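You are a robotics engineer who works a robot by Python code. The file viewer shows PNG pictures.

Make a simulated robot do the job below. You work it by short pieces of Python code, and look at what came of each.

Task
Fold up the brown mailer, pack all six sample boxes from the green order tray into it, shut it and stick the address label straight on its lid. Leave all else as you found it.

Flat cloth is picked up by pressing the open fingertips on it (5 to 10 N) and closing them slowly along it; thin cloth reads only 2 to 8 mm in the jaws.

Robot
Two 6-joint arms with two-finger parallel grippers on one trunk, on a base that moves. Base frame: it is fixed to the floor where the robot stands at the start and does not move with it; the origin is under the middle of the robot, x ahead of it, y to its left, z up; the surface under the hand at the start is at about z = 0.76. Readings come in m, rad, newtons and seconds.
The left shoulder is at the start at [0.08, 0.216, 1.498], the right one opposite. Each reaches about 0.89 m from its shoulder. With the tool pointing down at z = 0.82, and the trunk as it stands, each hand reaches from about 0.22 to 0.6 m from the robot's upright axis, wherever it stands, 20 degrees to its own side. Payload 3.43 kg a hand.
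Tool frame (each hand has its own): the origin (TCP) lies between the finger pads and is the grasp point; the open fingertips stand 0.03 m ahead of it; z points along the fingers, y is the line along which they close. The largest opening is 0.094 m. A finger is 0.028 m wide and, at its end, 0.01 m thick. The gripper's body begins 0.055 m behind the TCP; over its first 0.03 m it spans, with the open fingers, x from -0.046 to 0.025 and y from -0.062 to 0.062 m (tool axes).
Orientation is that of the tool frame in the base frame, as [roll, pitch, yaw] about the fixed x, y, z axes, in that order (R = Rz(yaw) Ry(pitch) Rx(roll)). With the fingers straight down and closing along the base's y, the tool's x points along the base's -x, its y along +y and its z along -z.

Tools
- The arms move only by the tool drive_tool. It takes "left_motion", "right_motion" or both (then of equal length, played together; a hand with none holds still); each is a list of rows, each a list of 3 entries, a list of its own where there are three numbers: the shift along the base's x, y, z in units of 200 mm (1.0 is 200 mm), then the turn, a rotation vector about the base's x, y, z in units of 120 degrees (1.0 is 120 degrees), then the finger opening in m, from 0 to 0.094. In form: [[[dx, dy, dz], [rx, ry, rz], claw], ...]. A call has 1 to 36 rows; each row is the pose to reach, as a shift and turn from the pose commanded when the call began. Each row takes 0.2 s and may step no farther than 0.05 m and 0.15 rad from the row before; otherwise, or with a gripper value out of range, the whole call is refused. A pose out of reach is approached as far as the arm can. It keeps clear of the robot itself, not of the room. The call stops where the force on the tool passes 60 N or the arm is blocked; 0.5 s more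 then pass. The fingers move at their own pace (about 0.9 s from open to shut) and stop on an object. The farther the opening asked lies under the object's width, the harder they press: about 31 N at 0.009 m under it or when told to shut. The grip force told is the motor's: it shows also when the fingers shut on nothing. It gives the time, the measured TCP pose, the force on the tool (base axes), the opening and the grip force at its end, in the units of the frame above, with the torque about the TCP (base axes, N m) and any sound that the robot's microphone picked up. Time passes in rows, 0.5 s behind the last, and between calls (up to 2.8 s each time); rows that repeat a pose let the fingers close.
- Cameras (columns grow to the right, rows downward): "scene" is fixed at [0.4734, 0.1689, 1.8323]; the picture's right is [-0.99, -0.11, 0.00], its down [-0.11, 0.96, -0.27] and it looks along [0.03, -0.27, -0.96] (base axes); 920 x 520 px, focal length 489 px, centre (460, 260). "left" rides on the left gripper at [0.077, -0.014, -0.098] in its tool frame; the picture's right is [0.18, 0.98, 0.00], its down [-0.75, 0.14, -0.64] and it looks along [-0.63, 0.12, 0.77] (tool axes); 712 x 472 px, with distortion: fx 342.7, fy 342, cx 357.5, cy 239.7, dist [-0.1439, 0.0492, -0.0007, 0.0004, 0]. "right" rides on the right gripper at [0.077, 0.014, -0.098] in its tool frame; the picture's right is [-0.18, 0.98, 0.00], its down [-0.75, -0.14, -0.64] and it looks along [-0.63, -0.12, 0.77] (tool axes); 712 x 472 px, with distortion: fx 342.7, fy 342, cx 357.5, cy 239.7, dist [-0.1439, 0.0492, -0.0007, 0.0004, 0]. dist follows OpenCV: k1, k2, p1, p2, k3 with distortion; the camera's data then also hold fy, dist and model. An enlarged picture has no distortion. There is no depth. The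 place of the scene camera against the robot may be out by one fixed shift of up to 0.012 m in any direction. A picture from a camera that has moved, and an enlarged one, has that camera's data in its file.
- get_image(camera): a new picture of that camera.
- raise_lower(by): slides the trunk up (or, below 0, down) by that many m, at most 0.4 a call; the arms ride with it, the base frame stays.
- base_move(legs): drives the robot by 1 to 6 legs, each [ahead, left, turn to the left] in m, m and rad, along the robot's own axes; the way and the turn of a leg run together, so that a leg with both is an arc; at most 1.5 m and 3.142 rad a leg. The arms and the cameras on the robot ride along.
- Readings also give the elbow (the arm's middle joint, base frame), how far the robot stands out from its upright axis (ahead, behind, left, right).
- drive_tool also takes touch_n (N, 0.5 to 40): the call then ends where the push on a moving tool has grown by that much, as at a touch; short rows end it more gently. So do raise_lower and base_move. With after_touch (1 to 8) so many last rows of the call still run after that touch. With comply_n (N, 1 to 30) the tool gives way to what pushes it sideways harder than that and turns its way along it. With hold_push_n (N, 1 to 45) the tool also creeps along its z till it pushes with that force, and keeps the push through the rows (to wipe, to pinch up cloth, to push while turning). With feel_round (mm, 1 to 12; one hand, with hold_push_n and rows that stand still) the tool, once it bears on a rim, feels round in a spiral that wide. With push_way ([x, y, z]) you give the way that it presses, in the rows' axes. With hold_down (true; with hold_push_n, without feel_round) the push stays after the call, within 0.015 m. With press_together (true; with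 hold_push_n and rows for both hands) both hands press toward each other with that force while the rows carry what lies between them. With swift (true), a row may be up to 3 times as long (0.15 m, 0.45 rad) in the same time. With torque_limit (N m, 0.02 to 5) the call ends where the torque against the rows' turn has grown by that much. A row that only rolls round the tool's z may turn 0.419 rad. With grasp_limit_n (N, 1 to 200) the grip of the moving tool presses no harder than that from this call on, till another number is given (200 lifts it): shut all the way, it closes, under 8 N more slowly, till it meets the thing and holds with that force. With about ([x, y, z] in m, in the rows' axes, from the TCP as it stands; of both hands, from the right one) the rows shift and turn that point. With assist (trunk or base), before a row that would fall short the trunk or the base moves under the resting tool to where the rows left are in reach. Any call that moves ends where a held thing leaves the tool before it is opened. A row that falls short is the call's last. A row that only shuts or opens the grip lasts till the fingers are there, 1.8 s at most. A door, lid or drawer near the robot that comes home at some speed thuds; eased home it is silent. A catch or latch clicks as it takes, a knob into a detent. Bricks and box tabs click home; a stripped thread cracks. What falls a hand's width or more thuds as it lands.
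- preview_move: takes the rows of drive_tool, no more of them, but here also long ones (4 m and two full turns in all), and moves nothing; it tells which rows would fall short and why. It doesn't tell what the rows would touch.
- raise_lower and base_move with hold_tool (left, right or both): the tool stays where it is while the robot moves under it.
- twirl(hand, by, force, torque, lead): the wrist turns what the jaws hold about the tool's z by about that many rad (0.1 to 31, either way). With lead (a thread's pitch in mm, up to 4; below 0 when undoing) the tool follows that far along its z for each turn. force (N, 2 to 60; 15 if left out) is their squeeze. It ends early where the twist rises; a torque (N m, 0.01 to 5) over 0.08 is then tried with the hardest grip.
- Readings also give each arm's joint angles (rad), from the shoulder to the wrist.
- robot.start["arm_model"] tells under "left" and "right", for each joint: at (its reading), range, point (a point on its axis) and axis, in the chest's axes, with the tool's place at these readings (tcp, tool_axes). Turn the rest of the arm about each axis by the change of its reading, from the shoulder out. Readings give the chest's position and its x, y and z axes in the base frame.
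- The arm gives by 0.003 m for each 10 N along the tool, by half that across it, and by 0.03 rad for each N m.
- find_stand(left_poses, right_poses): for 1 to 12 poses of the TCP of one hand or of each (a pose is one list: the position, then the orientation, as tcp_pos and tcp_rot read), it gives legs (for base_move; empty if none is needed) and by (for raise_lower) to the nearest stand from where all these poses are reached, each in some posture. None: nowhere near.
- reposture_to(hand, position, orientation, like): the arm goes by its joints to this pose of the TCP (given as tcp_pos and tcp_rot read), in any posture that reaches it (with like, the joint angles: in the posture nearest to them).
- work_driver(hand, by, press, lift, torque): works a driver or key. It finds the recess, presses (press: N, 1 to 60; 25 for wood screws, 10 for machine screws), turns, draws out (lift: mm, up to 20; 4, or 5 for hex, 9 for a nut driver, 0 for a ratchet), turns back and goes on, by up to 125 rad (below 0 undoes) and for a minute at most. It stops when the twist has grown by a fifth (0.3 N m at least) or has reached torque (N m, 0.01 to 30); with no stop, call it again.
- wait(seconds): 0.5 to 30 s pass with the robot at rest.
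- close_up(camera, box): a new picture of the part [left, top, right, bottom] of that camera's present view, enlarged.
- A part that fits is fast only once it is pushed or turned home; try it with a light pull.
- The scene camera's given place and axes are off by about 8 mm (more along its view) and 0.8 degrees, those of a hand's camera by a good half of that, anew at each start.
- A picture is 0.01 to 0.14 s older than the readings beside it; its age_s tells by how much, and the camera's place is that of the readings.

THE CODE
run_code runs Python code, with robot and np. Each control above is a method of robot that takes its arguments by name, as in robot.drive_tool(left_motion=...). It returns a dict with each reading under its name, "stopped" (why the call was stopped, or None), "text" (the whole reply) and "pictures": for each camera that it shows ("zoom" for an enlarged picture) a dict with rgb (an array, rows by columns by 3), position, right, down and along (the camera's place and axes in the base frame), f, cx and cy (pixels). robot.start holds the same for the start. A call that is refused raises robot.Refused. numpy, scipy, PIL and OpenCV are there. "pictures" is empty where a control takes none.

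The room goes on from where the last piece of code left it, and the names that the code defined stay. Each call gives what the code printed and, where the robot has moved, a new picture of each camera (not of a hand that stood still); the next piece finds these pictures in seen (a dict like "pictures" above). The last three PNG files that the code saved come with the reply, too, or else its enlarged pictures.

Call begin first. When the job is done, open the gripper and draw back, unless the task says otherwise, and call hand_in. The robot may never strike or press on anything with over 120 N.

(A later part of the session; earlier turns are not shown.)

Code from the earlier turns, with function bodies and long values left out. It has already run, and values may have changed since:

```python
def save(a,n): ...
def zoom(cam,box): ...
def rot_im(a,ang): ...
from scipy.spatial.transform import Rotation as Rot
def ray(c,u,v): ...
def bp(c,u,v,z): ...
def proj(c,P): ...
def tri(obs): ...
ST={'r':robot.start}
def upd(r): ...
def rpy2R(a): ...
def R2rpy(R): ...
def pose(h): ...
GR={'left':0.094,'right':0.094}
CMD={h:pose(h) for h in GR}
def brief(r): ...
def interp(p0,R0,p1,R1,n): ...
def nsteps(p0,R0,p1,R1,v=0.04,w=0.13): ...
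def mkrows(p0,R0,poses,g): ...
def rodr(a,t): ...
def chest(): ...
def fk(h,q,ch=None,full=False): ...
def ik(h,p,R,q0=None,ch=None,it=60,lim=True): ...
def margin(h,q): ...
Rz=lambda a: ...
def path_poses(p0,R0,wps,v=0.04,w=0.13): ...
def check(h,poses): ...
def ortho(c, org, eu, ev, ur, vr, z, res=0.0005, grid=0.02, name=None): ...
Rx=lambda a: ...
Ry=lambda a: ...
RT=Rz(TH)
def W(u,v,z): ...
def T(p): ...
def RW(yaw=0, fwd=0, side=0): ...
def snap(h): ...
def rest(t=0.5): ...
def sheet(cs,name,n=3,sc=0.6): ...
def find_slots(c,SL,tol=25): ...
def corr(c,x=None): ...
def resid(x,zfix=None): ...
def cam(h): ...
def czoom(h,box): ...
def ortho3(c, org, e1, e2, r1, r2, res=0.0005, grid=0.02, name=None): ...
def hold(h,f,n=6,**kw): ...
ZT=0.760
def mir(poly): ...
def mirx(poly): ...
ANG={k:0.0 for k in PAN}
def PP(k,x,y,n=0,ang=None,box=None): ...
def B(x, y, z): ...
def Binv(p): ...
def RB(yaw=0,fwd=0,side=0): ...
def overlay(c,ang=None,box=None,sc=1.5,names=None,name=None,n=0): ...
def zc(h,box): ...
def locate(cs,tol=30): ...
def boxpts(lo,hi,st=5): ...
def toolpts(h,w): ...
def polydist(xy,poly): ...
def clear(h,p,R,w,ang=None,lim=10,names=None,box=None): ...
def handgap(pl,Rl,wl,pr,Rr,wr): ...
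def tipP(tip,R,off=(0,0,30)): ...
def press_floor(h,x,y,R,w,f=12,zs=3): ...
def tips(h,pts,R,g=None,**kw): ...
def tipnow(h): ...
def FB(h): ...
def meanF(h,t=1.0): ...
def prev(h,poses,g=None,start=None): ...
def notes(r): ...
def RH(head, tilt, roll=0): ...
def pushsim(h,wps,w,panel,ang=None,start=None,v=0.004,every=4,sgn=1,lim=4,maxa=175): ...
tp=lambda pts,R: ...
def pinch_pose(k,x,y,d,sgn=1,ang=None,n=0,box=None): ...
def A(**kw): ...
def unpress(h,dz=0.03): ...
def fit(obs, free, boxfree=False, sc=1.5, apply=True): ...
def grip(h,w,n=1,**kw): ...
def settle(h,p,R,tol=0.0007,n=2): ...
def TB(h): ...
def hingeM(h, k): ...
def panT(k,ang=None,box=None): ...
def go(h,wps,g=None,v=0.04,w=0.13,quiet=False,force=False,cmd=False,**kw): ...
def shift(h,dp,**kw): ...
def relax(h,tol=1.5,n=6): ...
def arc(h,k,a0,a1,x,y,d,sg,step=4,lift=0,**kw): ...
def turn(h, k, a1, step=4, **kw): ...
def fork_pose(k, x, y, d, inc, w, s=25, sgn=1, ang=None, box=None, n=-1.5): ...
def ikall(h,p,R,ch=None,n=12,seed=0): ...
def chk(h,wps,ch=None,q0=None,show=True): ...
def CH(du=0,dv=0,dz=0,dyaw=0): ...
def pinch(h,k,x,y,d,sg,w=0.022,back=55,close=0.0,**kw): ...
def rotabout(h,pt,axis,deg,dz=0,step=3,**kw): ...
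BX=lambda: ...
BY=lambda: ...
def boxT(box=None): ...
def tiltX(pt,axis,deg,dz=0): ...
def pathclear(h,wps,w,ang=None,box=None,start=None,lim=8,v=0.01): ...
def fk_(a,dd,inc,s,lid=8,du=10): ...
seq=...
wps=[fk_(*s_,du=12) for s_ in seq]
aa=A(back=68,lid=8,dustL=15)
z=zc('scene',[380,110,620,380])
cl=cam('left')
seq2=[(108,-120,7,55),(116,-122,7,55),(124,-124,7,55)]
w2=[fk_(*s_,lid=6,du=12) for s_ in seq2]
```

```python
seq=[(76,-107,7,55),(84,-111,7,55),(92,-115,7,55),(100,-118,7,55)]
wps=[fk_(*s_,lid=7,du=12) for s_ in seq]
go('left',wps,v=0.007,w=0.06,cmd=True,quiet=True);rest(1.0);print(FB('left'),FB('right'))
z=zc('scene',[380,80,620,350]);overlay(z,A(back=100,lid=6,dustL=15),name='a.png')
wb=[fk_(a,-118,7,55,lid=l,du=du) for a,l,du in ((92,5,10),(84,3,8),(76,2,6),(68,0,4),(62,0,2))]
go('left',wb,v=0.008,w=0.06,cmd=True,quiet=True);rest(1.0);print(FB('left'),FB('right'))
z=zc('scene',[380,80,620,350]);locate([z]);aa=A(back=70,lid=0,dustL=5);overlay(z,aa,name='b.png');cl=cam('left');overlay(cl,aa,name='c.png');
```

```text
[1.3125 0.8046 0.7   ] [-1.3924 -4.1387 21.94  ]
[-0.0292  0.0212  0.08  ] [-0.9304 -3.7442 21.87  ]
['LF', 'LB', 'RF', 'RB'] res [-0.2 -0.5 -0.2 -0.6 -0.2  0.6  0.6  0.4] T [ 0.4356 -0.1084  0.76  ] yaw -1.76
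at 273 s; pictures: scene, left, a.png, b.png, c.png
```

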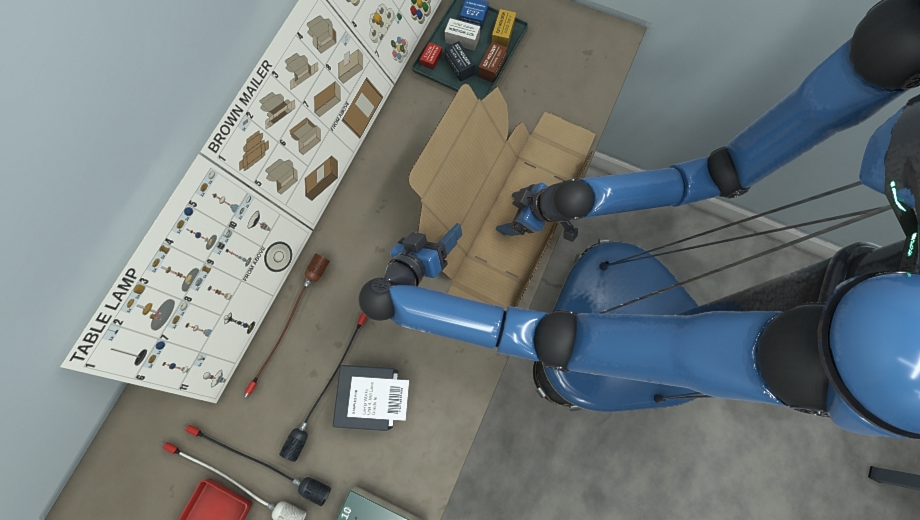

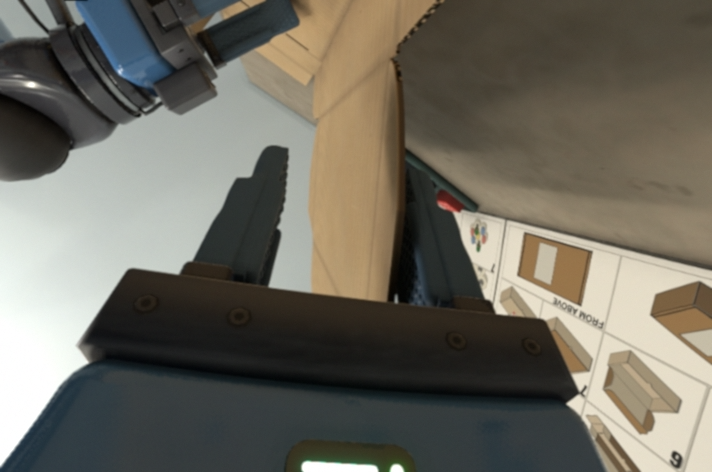

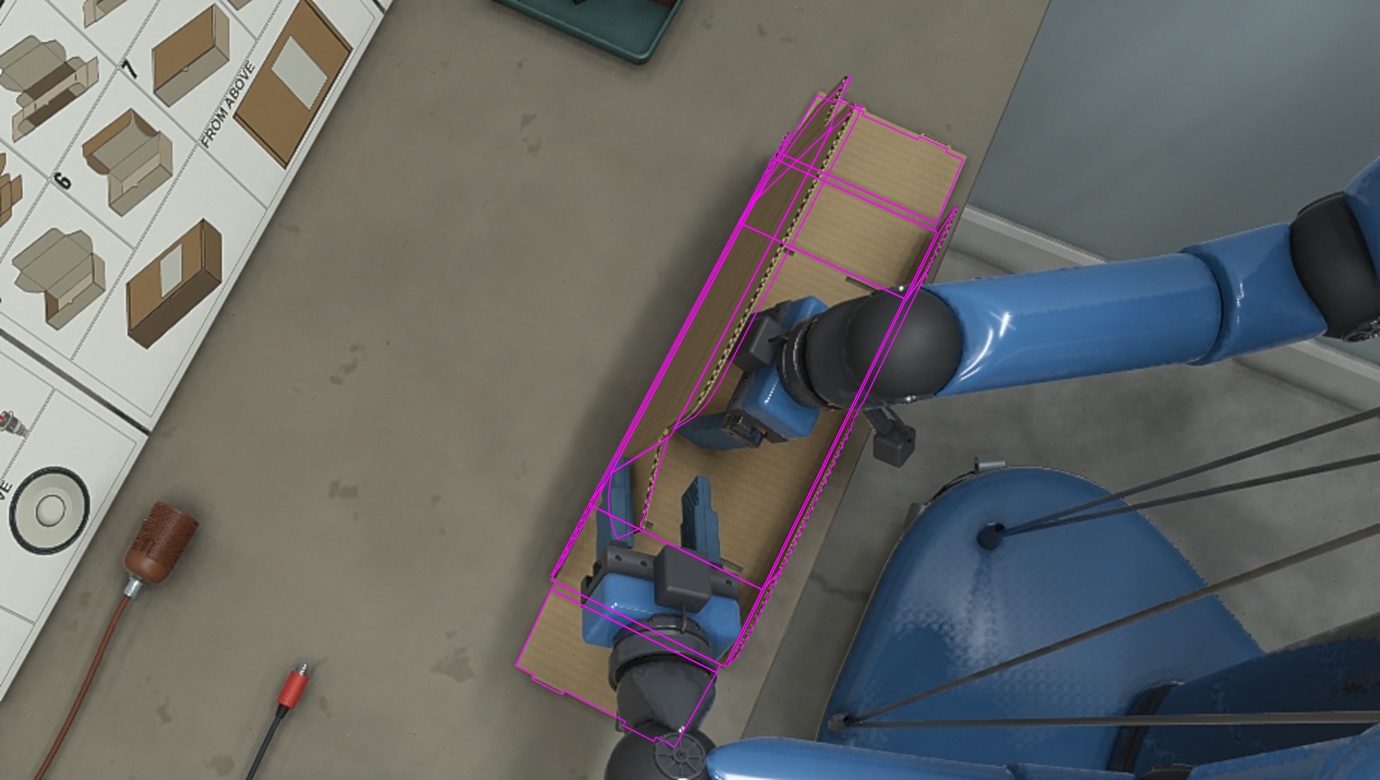

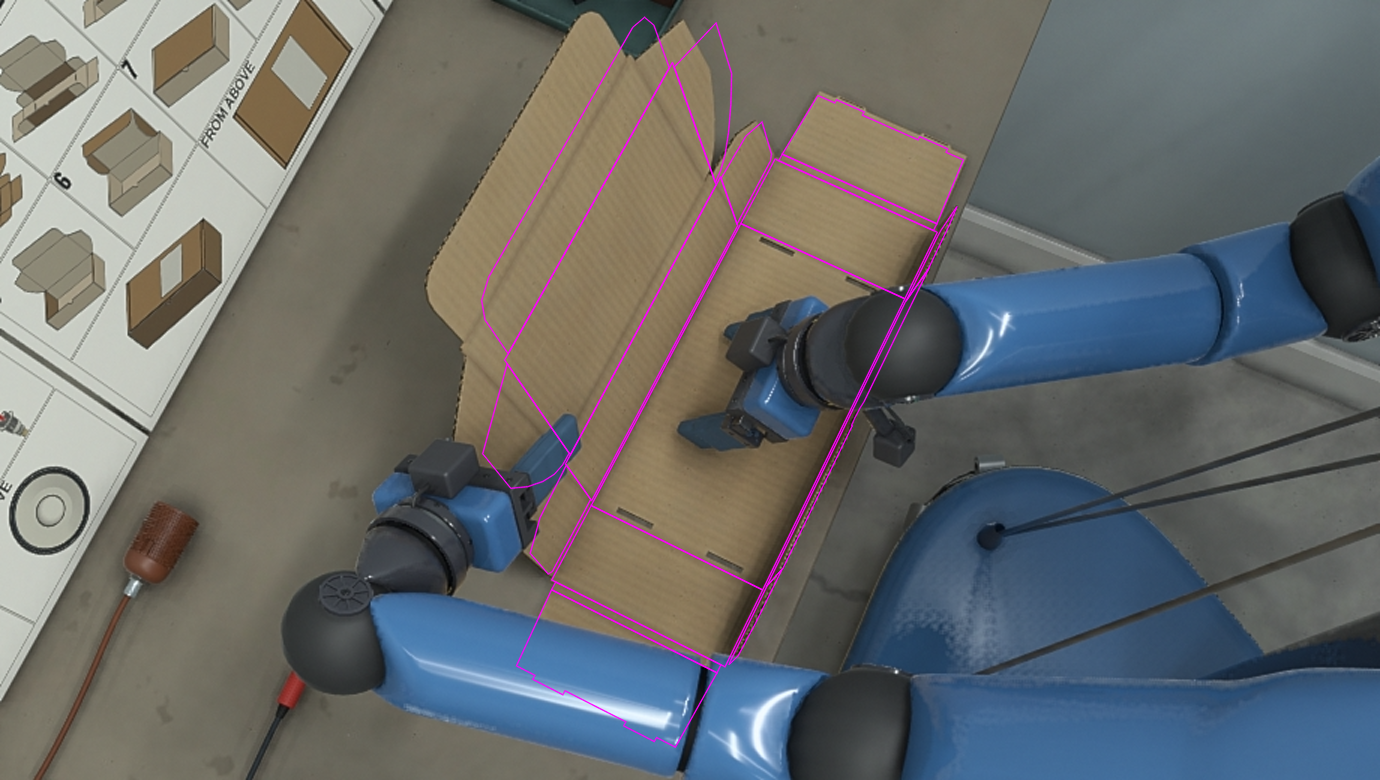

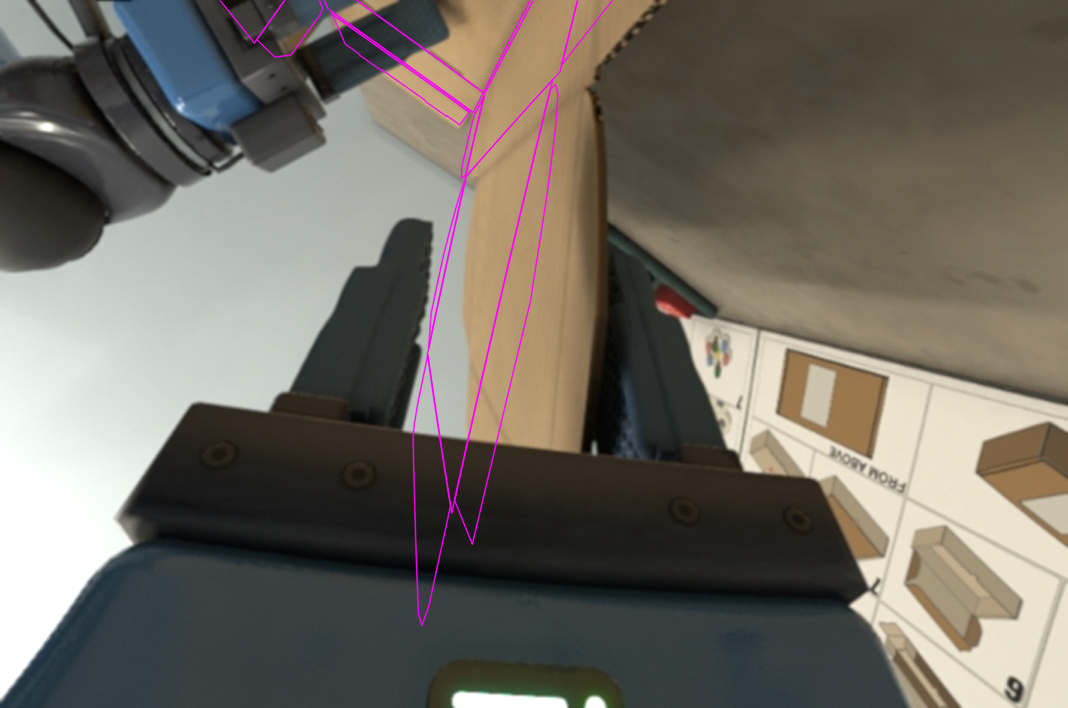

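```python
ANG.update(back=62,lid=0,dustL=3)
p,R=CMD['left'];go('left',[(p-R[:,2]*0.075-R[:,1]*0.0,R)],v=0.012,cmd=True,quiet=True)
for dd in (-120,-130):
  for sg in (1,-1):
    ws=[pinch_pose('eBL',103,165,dd,sg,A(back=a)) for a in (62,80,100,115,128)]
    pre=(ws[0][0]-ws[0][1][:,2]*0.06,ws[0][1])
    print(dd,sg,[q.round(2) for q in ikall('left',*pre)]);print(clear('left',*ws[0],0.022,lim=15),clear('left',*ws[-1],0.008,A(back=128),lim=15))
    sols=ikall('left',*pre)
    for q in sols: chk('left',ws,q0=q)
print(ST['r']['left_joint angles'])
z=zc('scene',[380,80,620,350]);overlay(z,name='b.png');cl=cam('left');overlay(cl,name='c.png');
```

```text
-120 1 []
{'f+/eBL': 9.5, 'f-/table': 6.5, 'f-/eBL': 9.5, 'body/table': 13.8} {'f+/table': 7.8, 'f+/eBL': 2.5, 'f+/sideL': 4.8, 'f-/eBL': 2.5, 'body/table': 7.3, 'body/inL': 4.3}
-120 -1 []
{'f+/table': 6.5, 'f+/eBL': 9.5, 'f-/eBL': 9.5, 'cam/table': 7.1} {'f+/eBL': 2.5, 'f-/table': 7.8, 'f-/eBL': 2.5, 'f-/sideL': 4.8, 'body/table': 11.6, 'body/inL': 8.6, 'cam/table': -9.2}
-130 1 []
{'f+/eBL': 9.5, 'f-/table': 7.7, 'f-/eBL': 9.5, 'cam/dustL': 11.6} {'f+/table': 8.9, 'f+/eBL': 2.5, 'f+/sideL': 5.9, 'f-/eBL': 2.5, 'cam/dustL': 11.6}
-130 -1 []
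{'f+/table': 7.7, 'f+/eBL': 9.5, 'f-/eBL': 9.5} {'f+/eBL': 2.5, 'f-/table': 8.9, 'f-/eBL': 2.5, 'f-/sideL': 5.9, 'cam/table': 12.4}
[0.311, 0.6, 0.0, 1.054, 1.052, -2.002, -1.227]
at 275 s; pictures: scene, left, b.png, c.png
```

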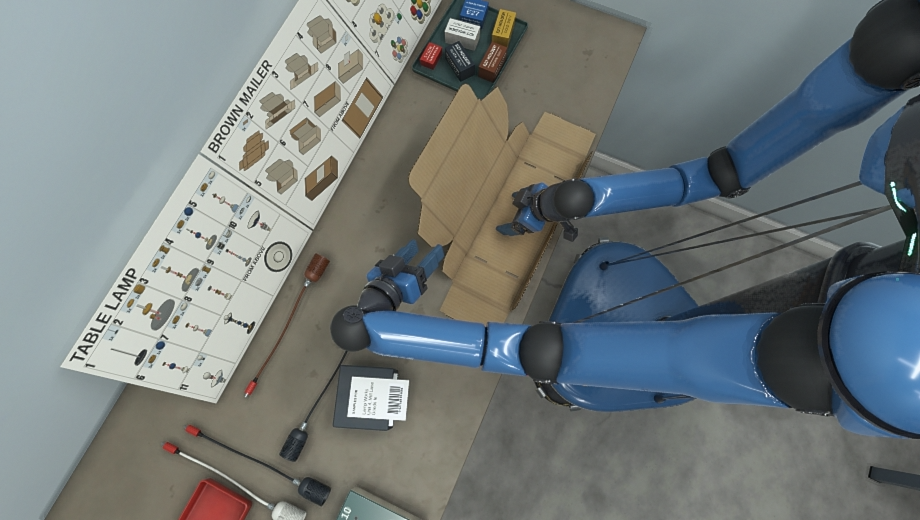

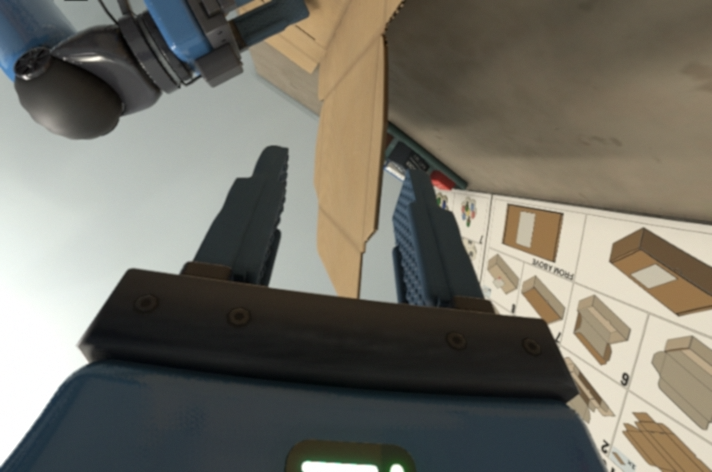

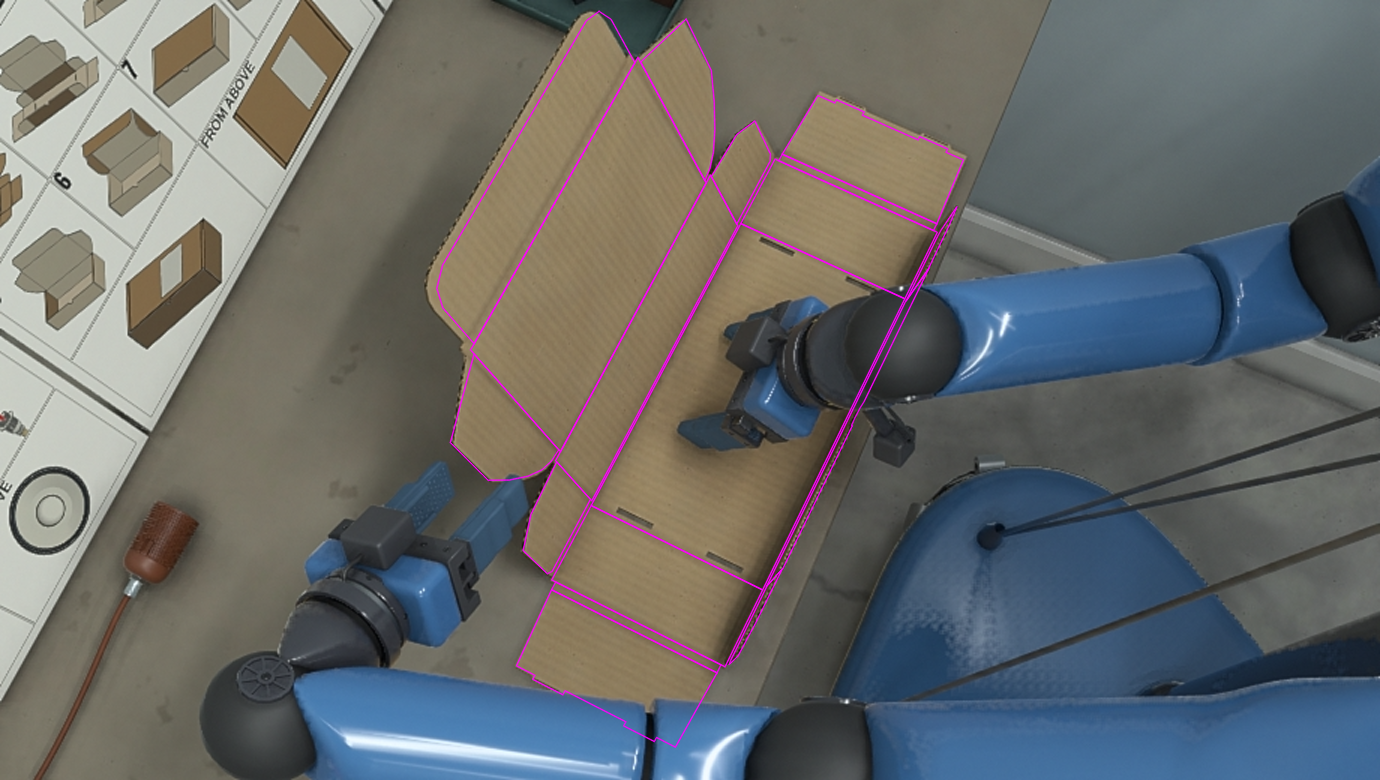

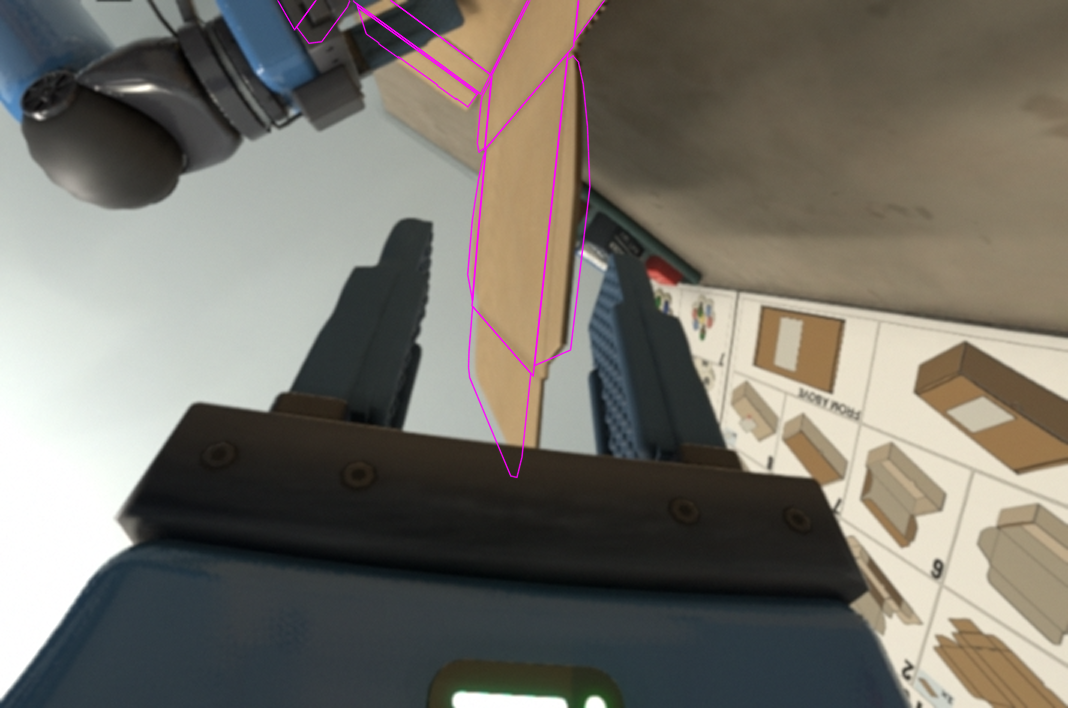

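```python
ANG.update(back=62,lid=-1.5,dustL=7,tuck=-1)
for dd in (-125,-135):
  for a in (62,75,90,105,128):
    P=pinch_pose('eBL',103,165,dd,1,A(back=a));pre=(P[0]-P[1][:,2]*0.055,P[1])
    print(dd,a,[q.round(2) for q in ikall('left',*P,n=8)],[round(margin('left',q),2) for q in ikall('left',*pre,n=8)])
for tip,head,tilt,roll,w in [((10,-215),90,25,0,0.09),((10,-225),90,20,0,0.09),((0,-200),75,35,15,0.09)]:
    R=RH(head,tilt,roll);p=tipP(B(tip[0],tip[1],20),R)
    zmin=min((np.vstack(list(toolpts('right',w).values()))@R.T+p)[:,2]);p=p-[0,0,zmin-0.763]
    print(tip,head,tilt,roll,[clear('right',p,R,w,A(back=a,lid=7,dustL=15),lim=20) for a in (100,126)],[q.round(2) for q in ikall('right',p,R)])
```

```text
-125 62 [] []
-125 75 [array([ 0.25,  0.51,  0.  ,  0.85,  0.88, -1.82,  1.44]), array([ 0.25,  0.51,  0.  ,  0.85, -2.27,  1.82, -1.7 ])] [np.float64(0.09), np.float64(0.09)]
-125 90 [array([ 0.27,  0.35,  0.  ,  1.12,  0.92, -1.77,  1.31]), array([ 0.27,  0.35,  0.  ,  1.12, -2.22,  1.77, -1.83])] [np.float64(0.12), np.float64(0.12)]
-125 105 [array([ 0.3 ,  0.22,  0.  ,  1.29,  0.97, -1.67,  1.12]), array([ 0.3 ,  0.22,  0.  ,  1.29, -2.17,  1.67, -2.02])] [np.float64(0.2), np.float64(0.2)]
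-125 128 [array([ 0.35,  0.08,  0.  ,  1.39,  1.1 , -1.51,  0.72]), array([ 0.35,  0.08,  0.  ,  1.39, -2.04,  1.51, -2.42])] [np.float64(0.35), np.float64(0.35)]
-135 62 [array([ 0.17,  0.71,  0.  ,  0.54,  0.7 , -1.83,  1.54]), array([ 0.17,  0.71,  0.  ,  0.54, -2.45,  1.83, -1.6 ])] [np.float64(0.13), np.float64(0.13)]
-135 75 [array([ 0.19,  0.48,  0.  ,  1.  ,  0.74, -1.85,  1.52]), array([ 0.19,  0.48,  0.  ,  0.99, -2.4 ,  1.85, -1.62])] [np.float64(0.05), np.float64(0.05)]
-135 90 [array([ 0.22,  0.31,  0.  ,  1.28,  0.77, -1.77,  1.4 ]), array([ 0.22,  0.31,  0.  ,  1.28, -2.37,  1.77, -1.74])] [np.float64(0.11), np.float64(0.11)]
-135 105 [array([ 0.25,  0.17,  0.  ,  1.46,  0.82, -1.64,  1.23]), array([ 0.25,  0.17,  0.  ,  1.46, -2.32,  1.63, -1.91])] [np.float64(0.22), np.float64(0.22)]
-135 128 [array([ 0.3 , -0.01,  0.  ,  1.57,  0.97, -1.39,  0.84]), array([ 0.3 , -0.01,  0.  ,  1.57, -2.17,  1.39, -2.3 ])] [np.float64(0.45), np.float64(0.45)]
(10, -215) 90 25 0 [{'f+/table': 3.0, 'f+/sideR': 9.0, 'f+/stripR': 6.1, 'f+/inR': 0.0, 'f-/table': 3.0, 'f-/eBR': 6.4, 'f-/sideR': 9.0, 'f-/stripR': 6.1, 'f-/inR': 0.0}, {'f+/table': 3.0, 'f+/sideR': 9.0, 'f+/stripR': 6.1, 'f+/inR': 0.0, 'f-/table': 3.0, 'f-/eBR': -2.1, 'f-/sideR': 9.0, 'f-/stripR': 6.1, 'f-/inR': 0.0}] [array([ 0.3 ,  0.06,  0.  ,  1.69,  0.44, -1.84, -1.73]), array([ 0.3 ,  0.06,  0.  ,  1.69, -2.7 ,  1.84,  1.41])]
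(10, -225) 90 20 0 [{'f+/table': 3.0, 'f+/sideR': 11.0, 'f+/stripR': 8.5, 'f+/inR': -0.0, 'f-/table': 3.0, 'f-/eBR': 10.7, 'f-/sideR': 11.0, 'f-/stripR': 8.5, 'f-/inR': -0.0}, {'f+/table': 3.0, 'f+/sideR': 11.0, 'f+/stripR': 8.5, 'f+/inR': -0.0, 'f-/table': 3.0, 'f-/eBR': 7.3, 'f-/sideR': 11.0, 'f-/stripR': 8.5, 'f-/inR': -0.0}] [array([ 0.28,  0.06,  0.  ,  1.72,  0.35, -1.84, -1.72]), array([ 0.28,  0.06,  0.  ,  1.72, -2.79,  1.84,  1.42])]
(0, -200) 75 35 15 [{'f+/table': 3.0, 'f+/eFR': 11.9, 'f+/sideR': 1.6, 'f+/stripR': 0.0, 'f+/inR': 3.6, 'f-/table': 17.8, 'f-/eBR': 15.1, 'f-/sideR': 16.5, 'f-/stripR': 14.8, 'f-/inR': 14.8}, {'f+/table': 3.0, 'f+/eFR': 11.9, 'f+/sideR': 1.6, 'f+/stripR': 0.0, 'f+/inR': 3.6, 'f-/table': 17.8, 'f-/eBR': -6.9, 'f-/sideR': 16.5, 'f-/stripR': 14.8, 'f-/inR': 14.8}] [array([ 0.38, -0.05,  0.  ,  1.78,  0.62, -1.75, -1.8 ]), array([ 0.38, -0.05,  0.  ,  1.78, -2.52,  1.75,  1.34])]
at 275 s; pictures: none, as the robot has not moved
```

```python
def qpath(h,targets,q0=None,start=None):
    # joint-space path through IK solutions; returns Cartesian poses
    q=np.array(q0 if q0 is not None else ST['r'][h+'_joint angles'],float);out=[]
    p0,R0=start or pose(h);pf,Rf=fk(h,q);dp=p0-pf;dR=R0@Rf.T
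    for t in targets:
        p,R=t[0],t[1]
        sols=ikall(h,p,R,n=14);qq,e=ik(h,p,R,q)
        if e<5e-4: sols.append(qq)
        if not sols: raise RuntimeError('no IK for %s'%Binv(p))
        ref=t[2] if len(t)>2 else q
        q1=min(sols,key=lambda s:np.abs(s-ref).sum()+ (3 if s[5]*ref[5]<0 else 0))
        n=int(np.ceil(np.abs(q1-q).max()/0.09))+1
        for f in np.linspace(0,1,n+1)[1:]:
            pp,RR=fk(h,q+(q1-q)*f);out.append((pp+dp*(1-f),Rot.from_rotvec(Rot.from_matrix(dR).as_rotvec()*(1-f)).as_matrix()@RR))
        out[-1]=(p,R);q=q1;dp=np.zeros(3);dR=np.eye(3)
    return out
def other(h): return 'left' if h=='right' else 'right'
def report(h,wps,w=None,ang=None,lim=12):
    w=GR[h] if w is None else w
    pc=pathclear(h,wps,w,ang,lim=lim,v=0.015)
    o=other(h);g=min(handgap(*( (p,R,w)+pose(o)+(GR[o],) if h=='left' else pose(o)+(GR[o],p,R,w))) for p,R in wps[::2]+[wps[-1]])
    zmin=min((np.vstack(list(toolpts(h,w).values()))@R.T+p)[:,2].min() for p,R in wps)
    print(h,'clear',pc,'handgap',round(g),'zmin',round((zmin-ZT)*1000),prev(h,wps,w)[:150]);return pc
P=pinch_pose('eBL',103,168,-133,1,A(back=68),n=3);pre=(P[0]-P[1][:,2]*0.05,P[1])
Rm=RH(-80,40,-90);Rm2=RH(-80,40,90)
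pm=tipP(B(70,270,115),Rm)
print([q.round(2) for q in ikall('left',pm,Rm)],[q.round(2) for q in ikall('left',pm,Rm2)],[q.round(2) for q in ikall('left',*pre)])
```

```text
[array([ 0.42,  0.33,  0.  ,  1.57, -2.4 ,  2.  ,  0.  ])] [array([ 0.42,  0.33,  0.  ,  1.57,  0.74, -2.  ,  0.  ])] [array([ 0.26,  0.64,  0.  ,  0.79,  0.73, -1.94,  1.53]), array([ 0.26,  0.64,  0.  ,  0.79, -2.41,  1.94, -1.61])]
at 275 s; pictures: none, as the robot has not moved
```

```python
q=np.array(ST['r']['left_joint angles'])
qa=np.array([0.40,0.42,0,1.30,0.85,-1.92,-1.2]);qb=qa.copy();qb[6]=1.5
pa=fk('left',qa);pb=fk('left',qb);print(Binv(pa[0]),Binv(pa[0]+pa[1][:,2]*0.03))
wps=qpath('left',[(*pa,qa),(*pb,qb),(*pre,np.array([0.26,0.64,0,0.79,0.73,-1.94,1.53]))])
report('left',wps,0.03,lim=20)
allp=np.vstack([np.vstack(list(toolpts('left',0.03).values()))@R.T+p for p,R in wps]);tt=allp@RT
m=tt[:,1]>0.29;print('low near dispenser',tt[m,2].min() if m.any() else None,len(wps))
print(pathclear('left',[P],0.03,start=pre,lim=15))
```

```text
[ 97.0791 274.742  120.2223] [ 99.4662 252.4472 100.2912]
left clear {'f+/dustL': 17.6, 'f-/eBL': 10.5} handgap 145 zmin 42 every row is in reach
low near dispenser 0.8816752889669107 43
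{'f-/eBL': 4.1, 'f-/table': 10.7, 'cam/dustL': 6.9}
at 275 s; pictures: scene
```

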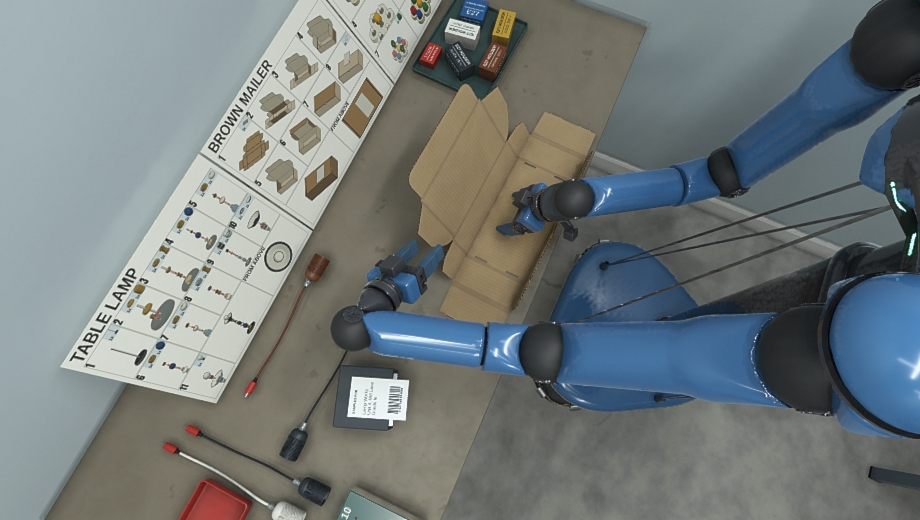

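```python
go('left',wps,g=0.03,quiet=True);settle('left',*pre)
P=pinch_pose('eBL',103,169,-132,1,A(back=67),n=-1)
overlay(cam('left'),name='a.png')
go('left',[P],v=0.012,quiet=True);settle('left',*P);rest(0.6);print(FB('left'))
overlay(cam('left'),name='b.png');
```

```text
[-0.2817  0.3011  0.28  ]
at 289 s; pictures: scene, left, a.png, b.png
```

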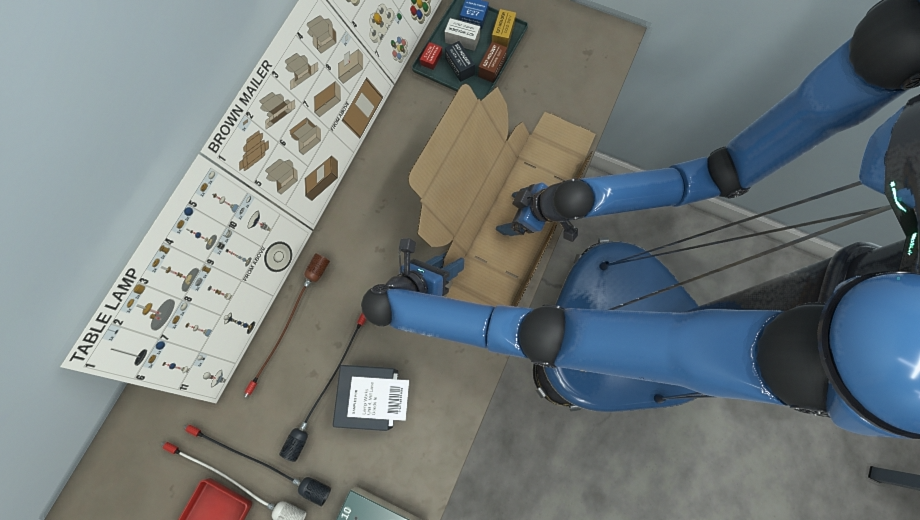

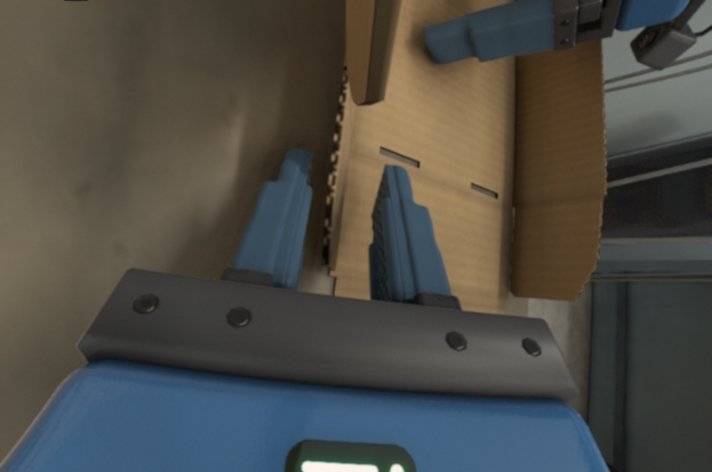

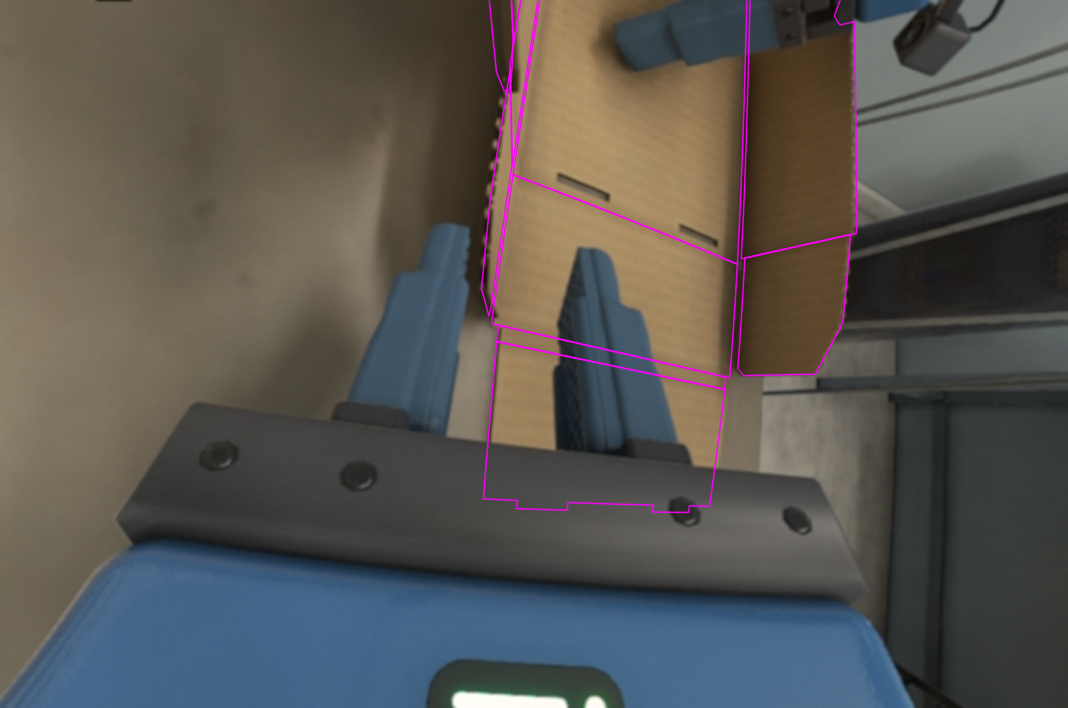

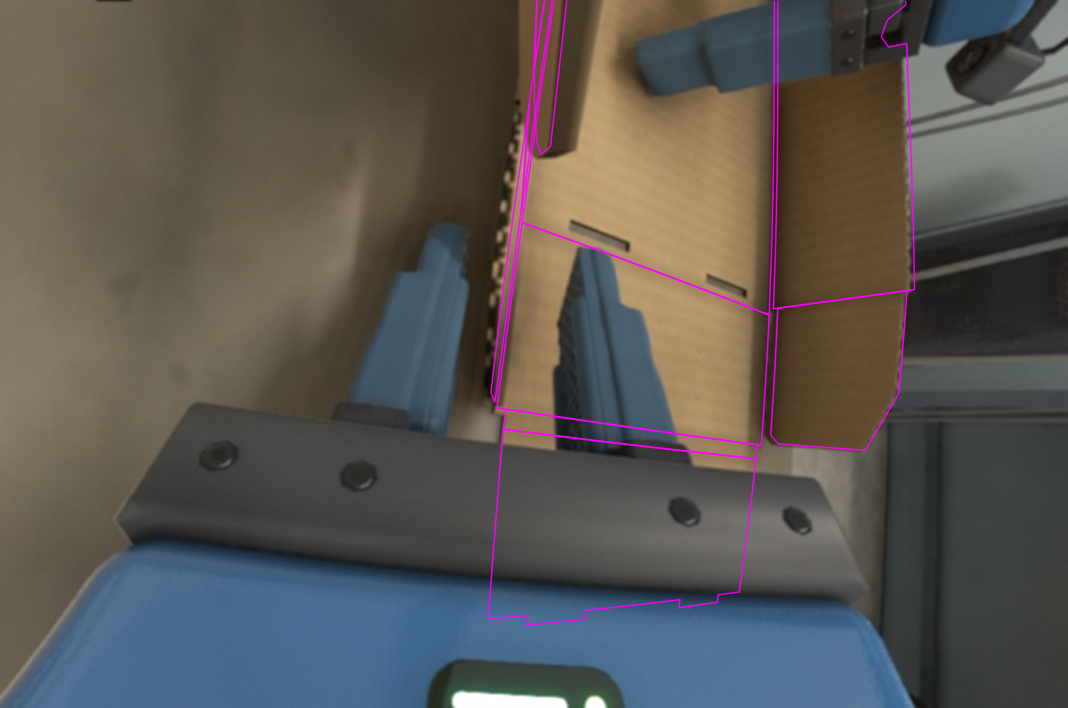

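```python
r=grip('left',0.0);rest(0.6);CMD['left']=pose('left');print(r['left_gripper_width'],FB('left'),TB('left'))
ANG['back']=67
unpress('right',0.035)
Rp=RH(80,40,-90+180)
p,R=pose('right')
wps=[(p+W(0.015,0,0.045),R),(tipP(B(10,-150,100),RB(30,15)),RB(30,15)),(tipP(B(-10,-300,95),RH(85,35,0)),RH(85,35,0))]
report('right',wps,lim=15)
```

```text
0.0065 [-1.2166 -1.2379  0.88  ] [-0.0381  0.1032 -0.1   ]
right clear {} handgap 116 zmin 73 right hand would fall short: row 3 (row 3: joint 5 at its end (1 is at the shoulder); short by 0.041 m and 0.262 rad; the last pose is in reach with t
at 291 s; pictures: scene, right, left
```

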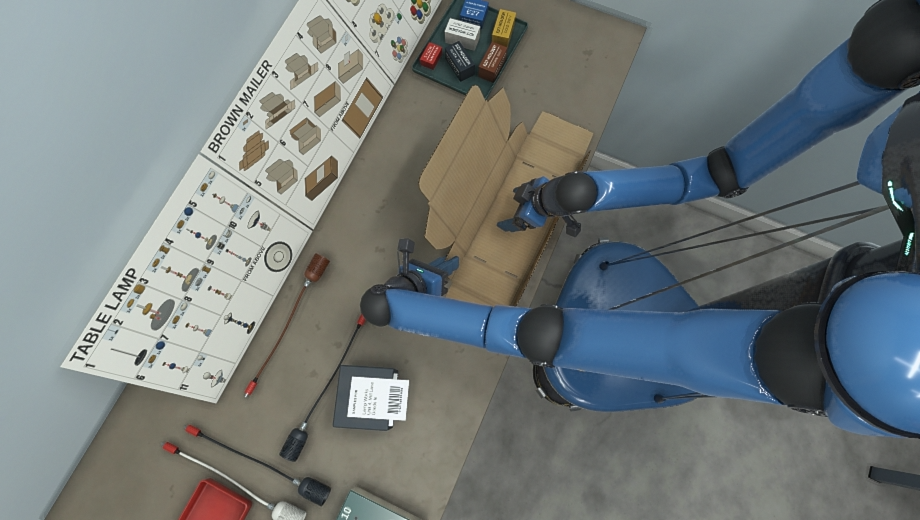

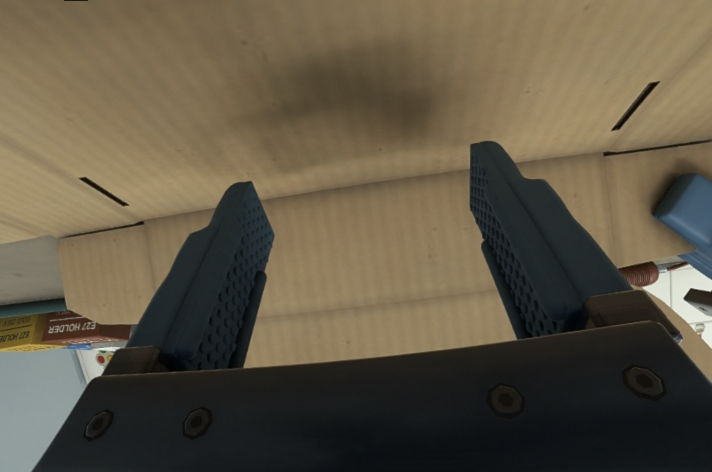

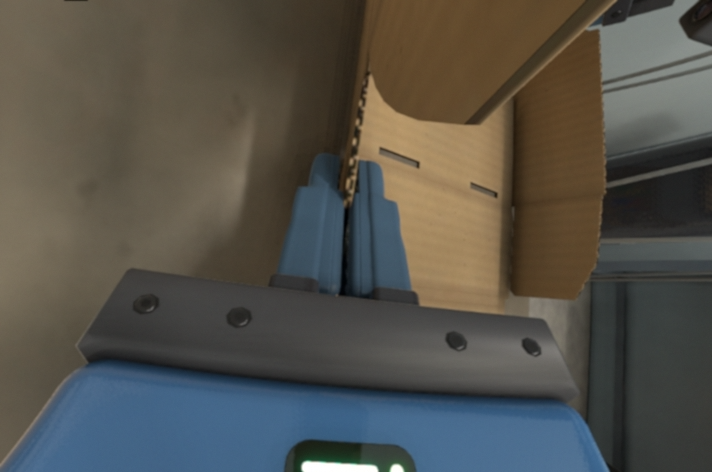

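```python
wps[2]=(tipP(B(-20,-290,90),RH(60,30,10)),RH(60,30,10))
report('right',wps,lim=15);go('right',wps,quiet=True)
z=zc('scene',[380,80,620,350]);locate([z,cam('left')]);overlay(z,name='a.png')
for a in (85,100,112):
    turn('left','back',a,step=3)
z=zc('scene',[380,80,620,350]);overlay(z,name='b.png');overlay(cam('right'),name='c.png');
```

```text
right clear {} handgap 116 zmin 73 every row is in reach
['LF', 'LB', 'RF', 'RB', 'LF', 'LB'] res [-0.4 -0.8 -0.7 -0.6  0.3  0.4 -0.   0.4  0.3  0.3  0.4  0.2] T [ 0.4391 -0.1085  0.76  ] yaw -1.17
back 85 F [ 0.1 -0.1  1.5] T [0.03 0.13 0.01] M -0.12 w 0.0065
back 100 F [ 0.5 -0.5  3.8] T [-0.06  0.17  0.07] M -0.22 w 0.0065
back 112 F [-1.5  0.8  4.4] T [-0.1   0.2  -0.02] M -0.2 w 0.0065
at 301 s; pictures: scene, right, left, a.png, b.png, c.png
```

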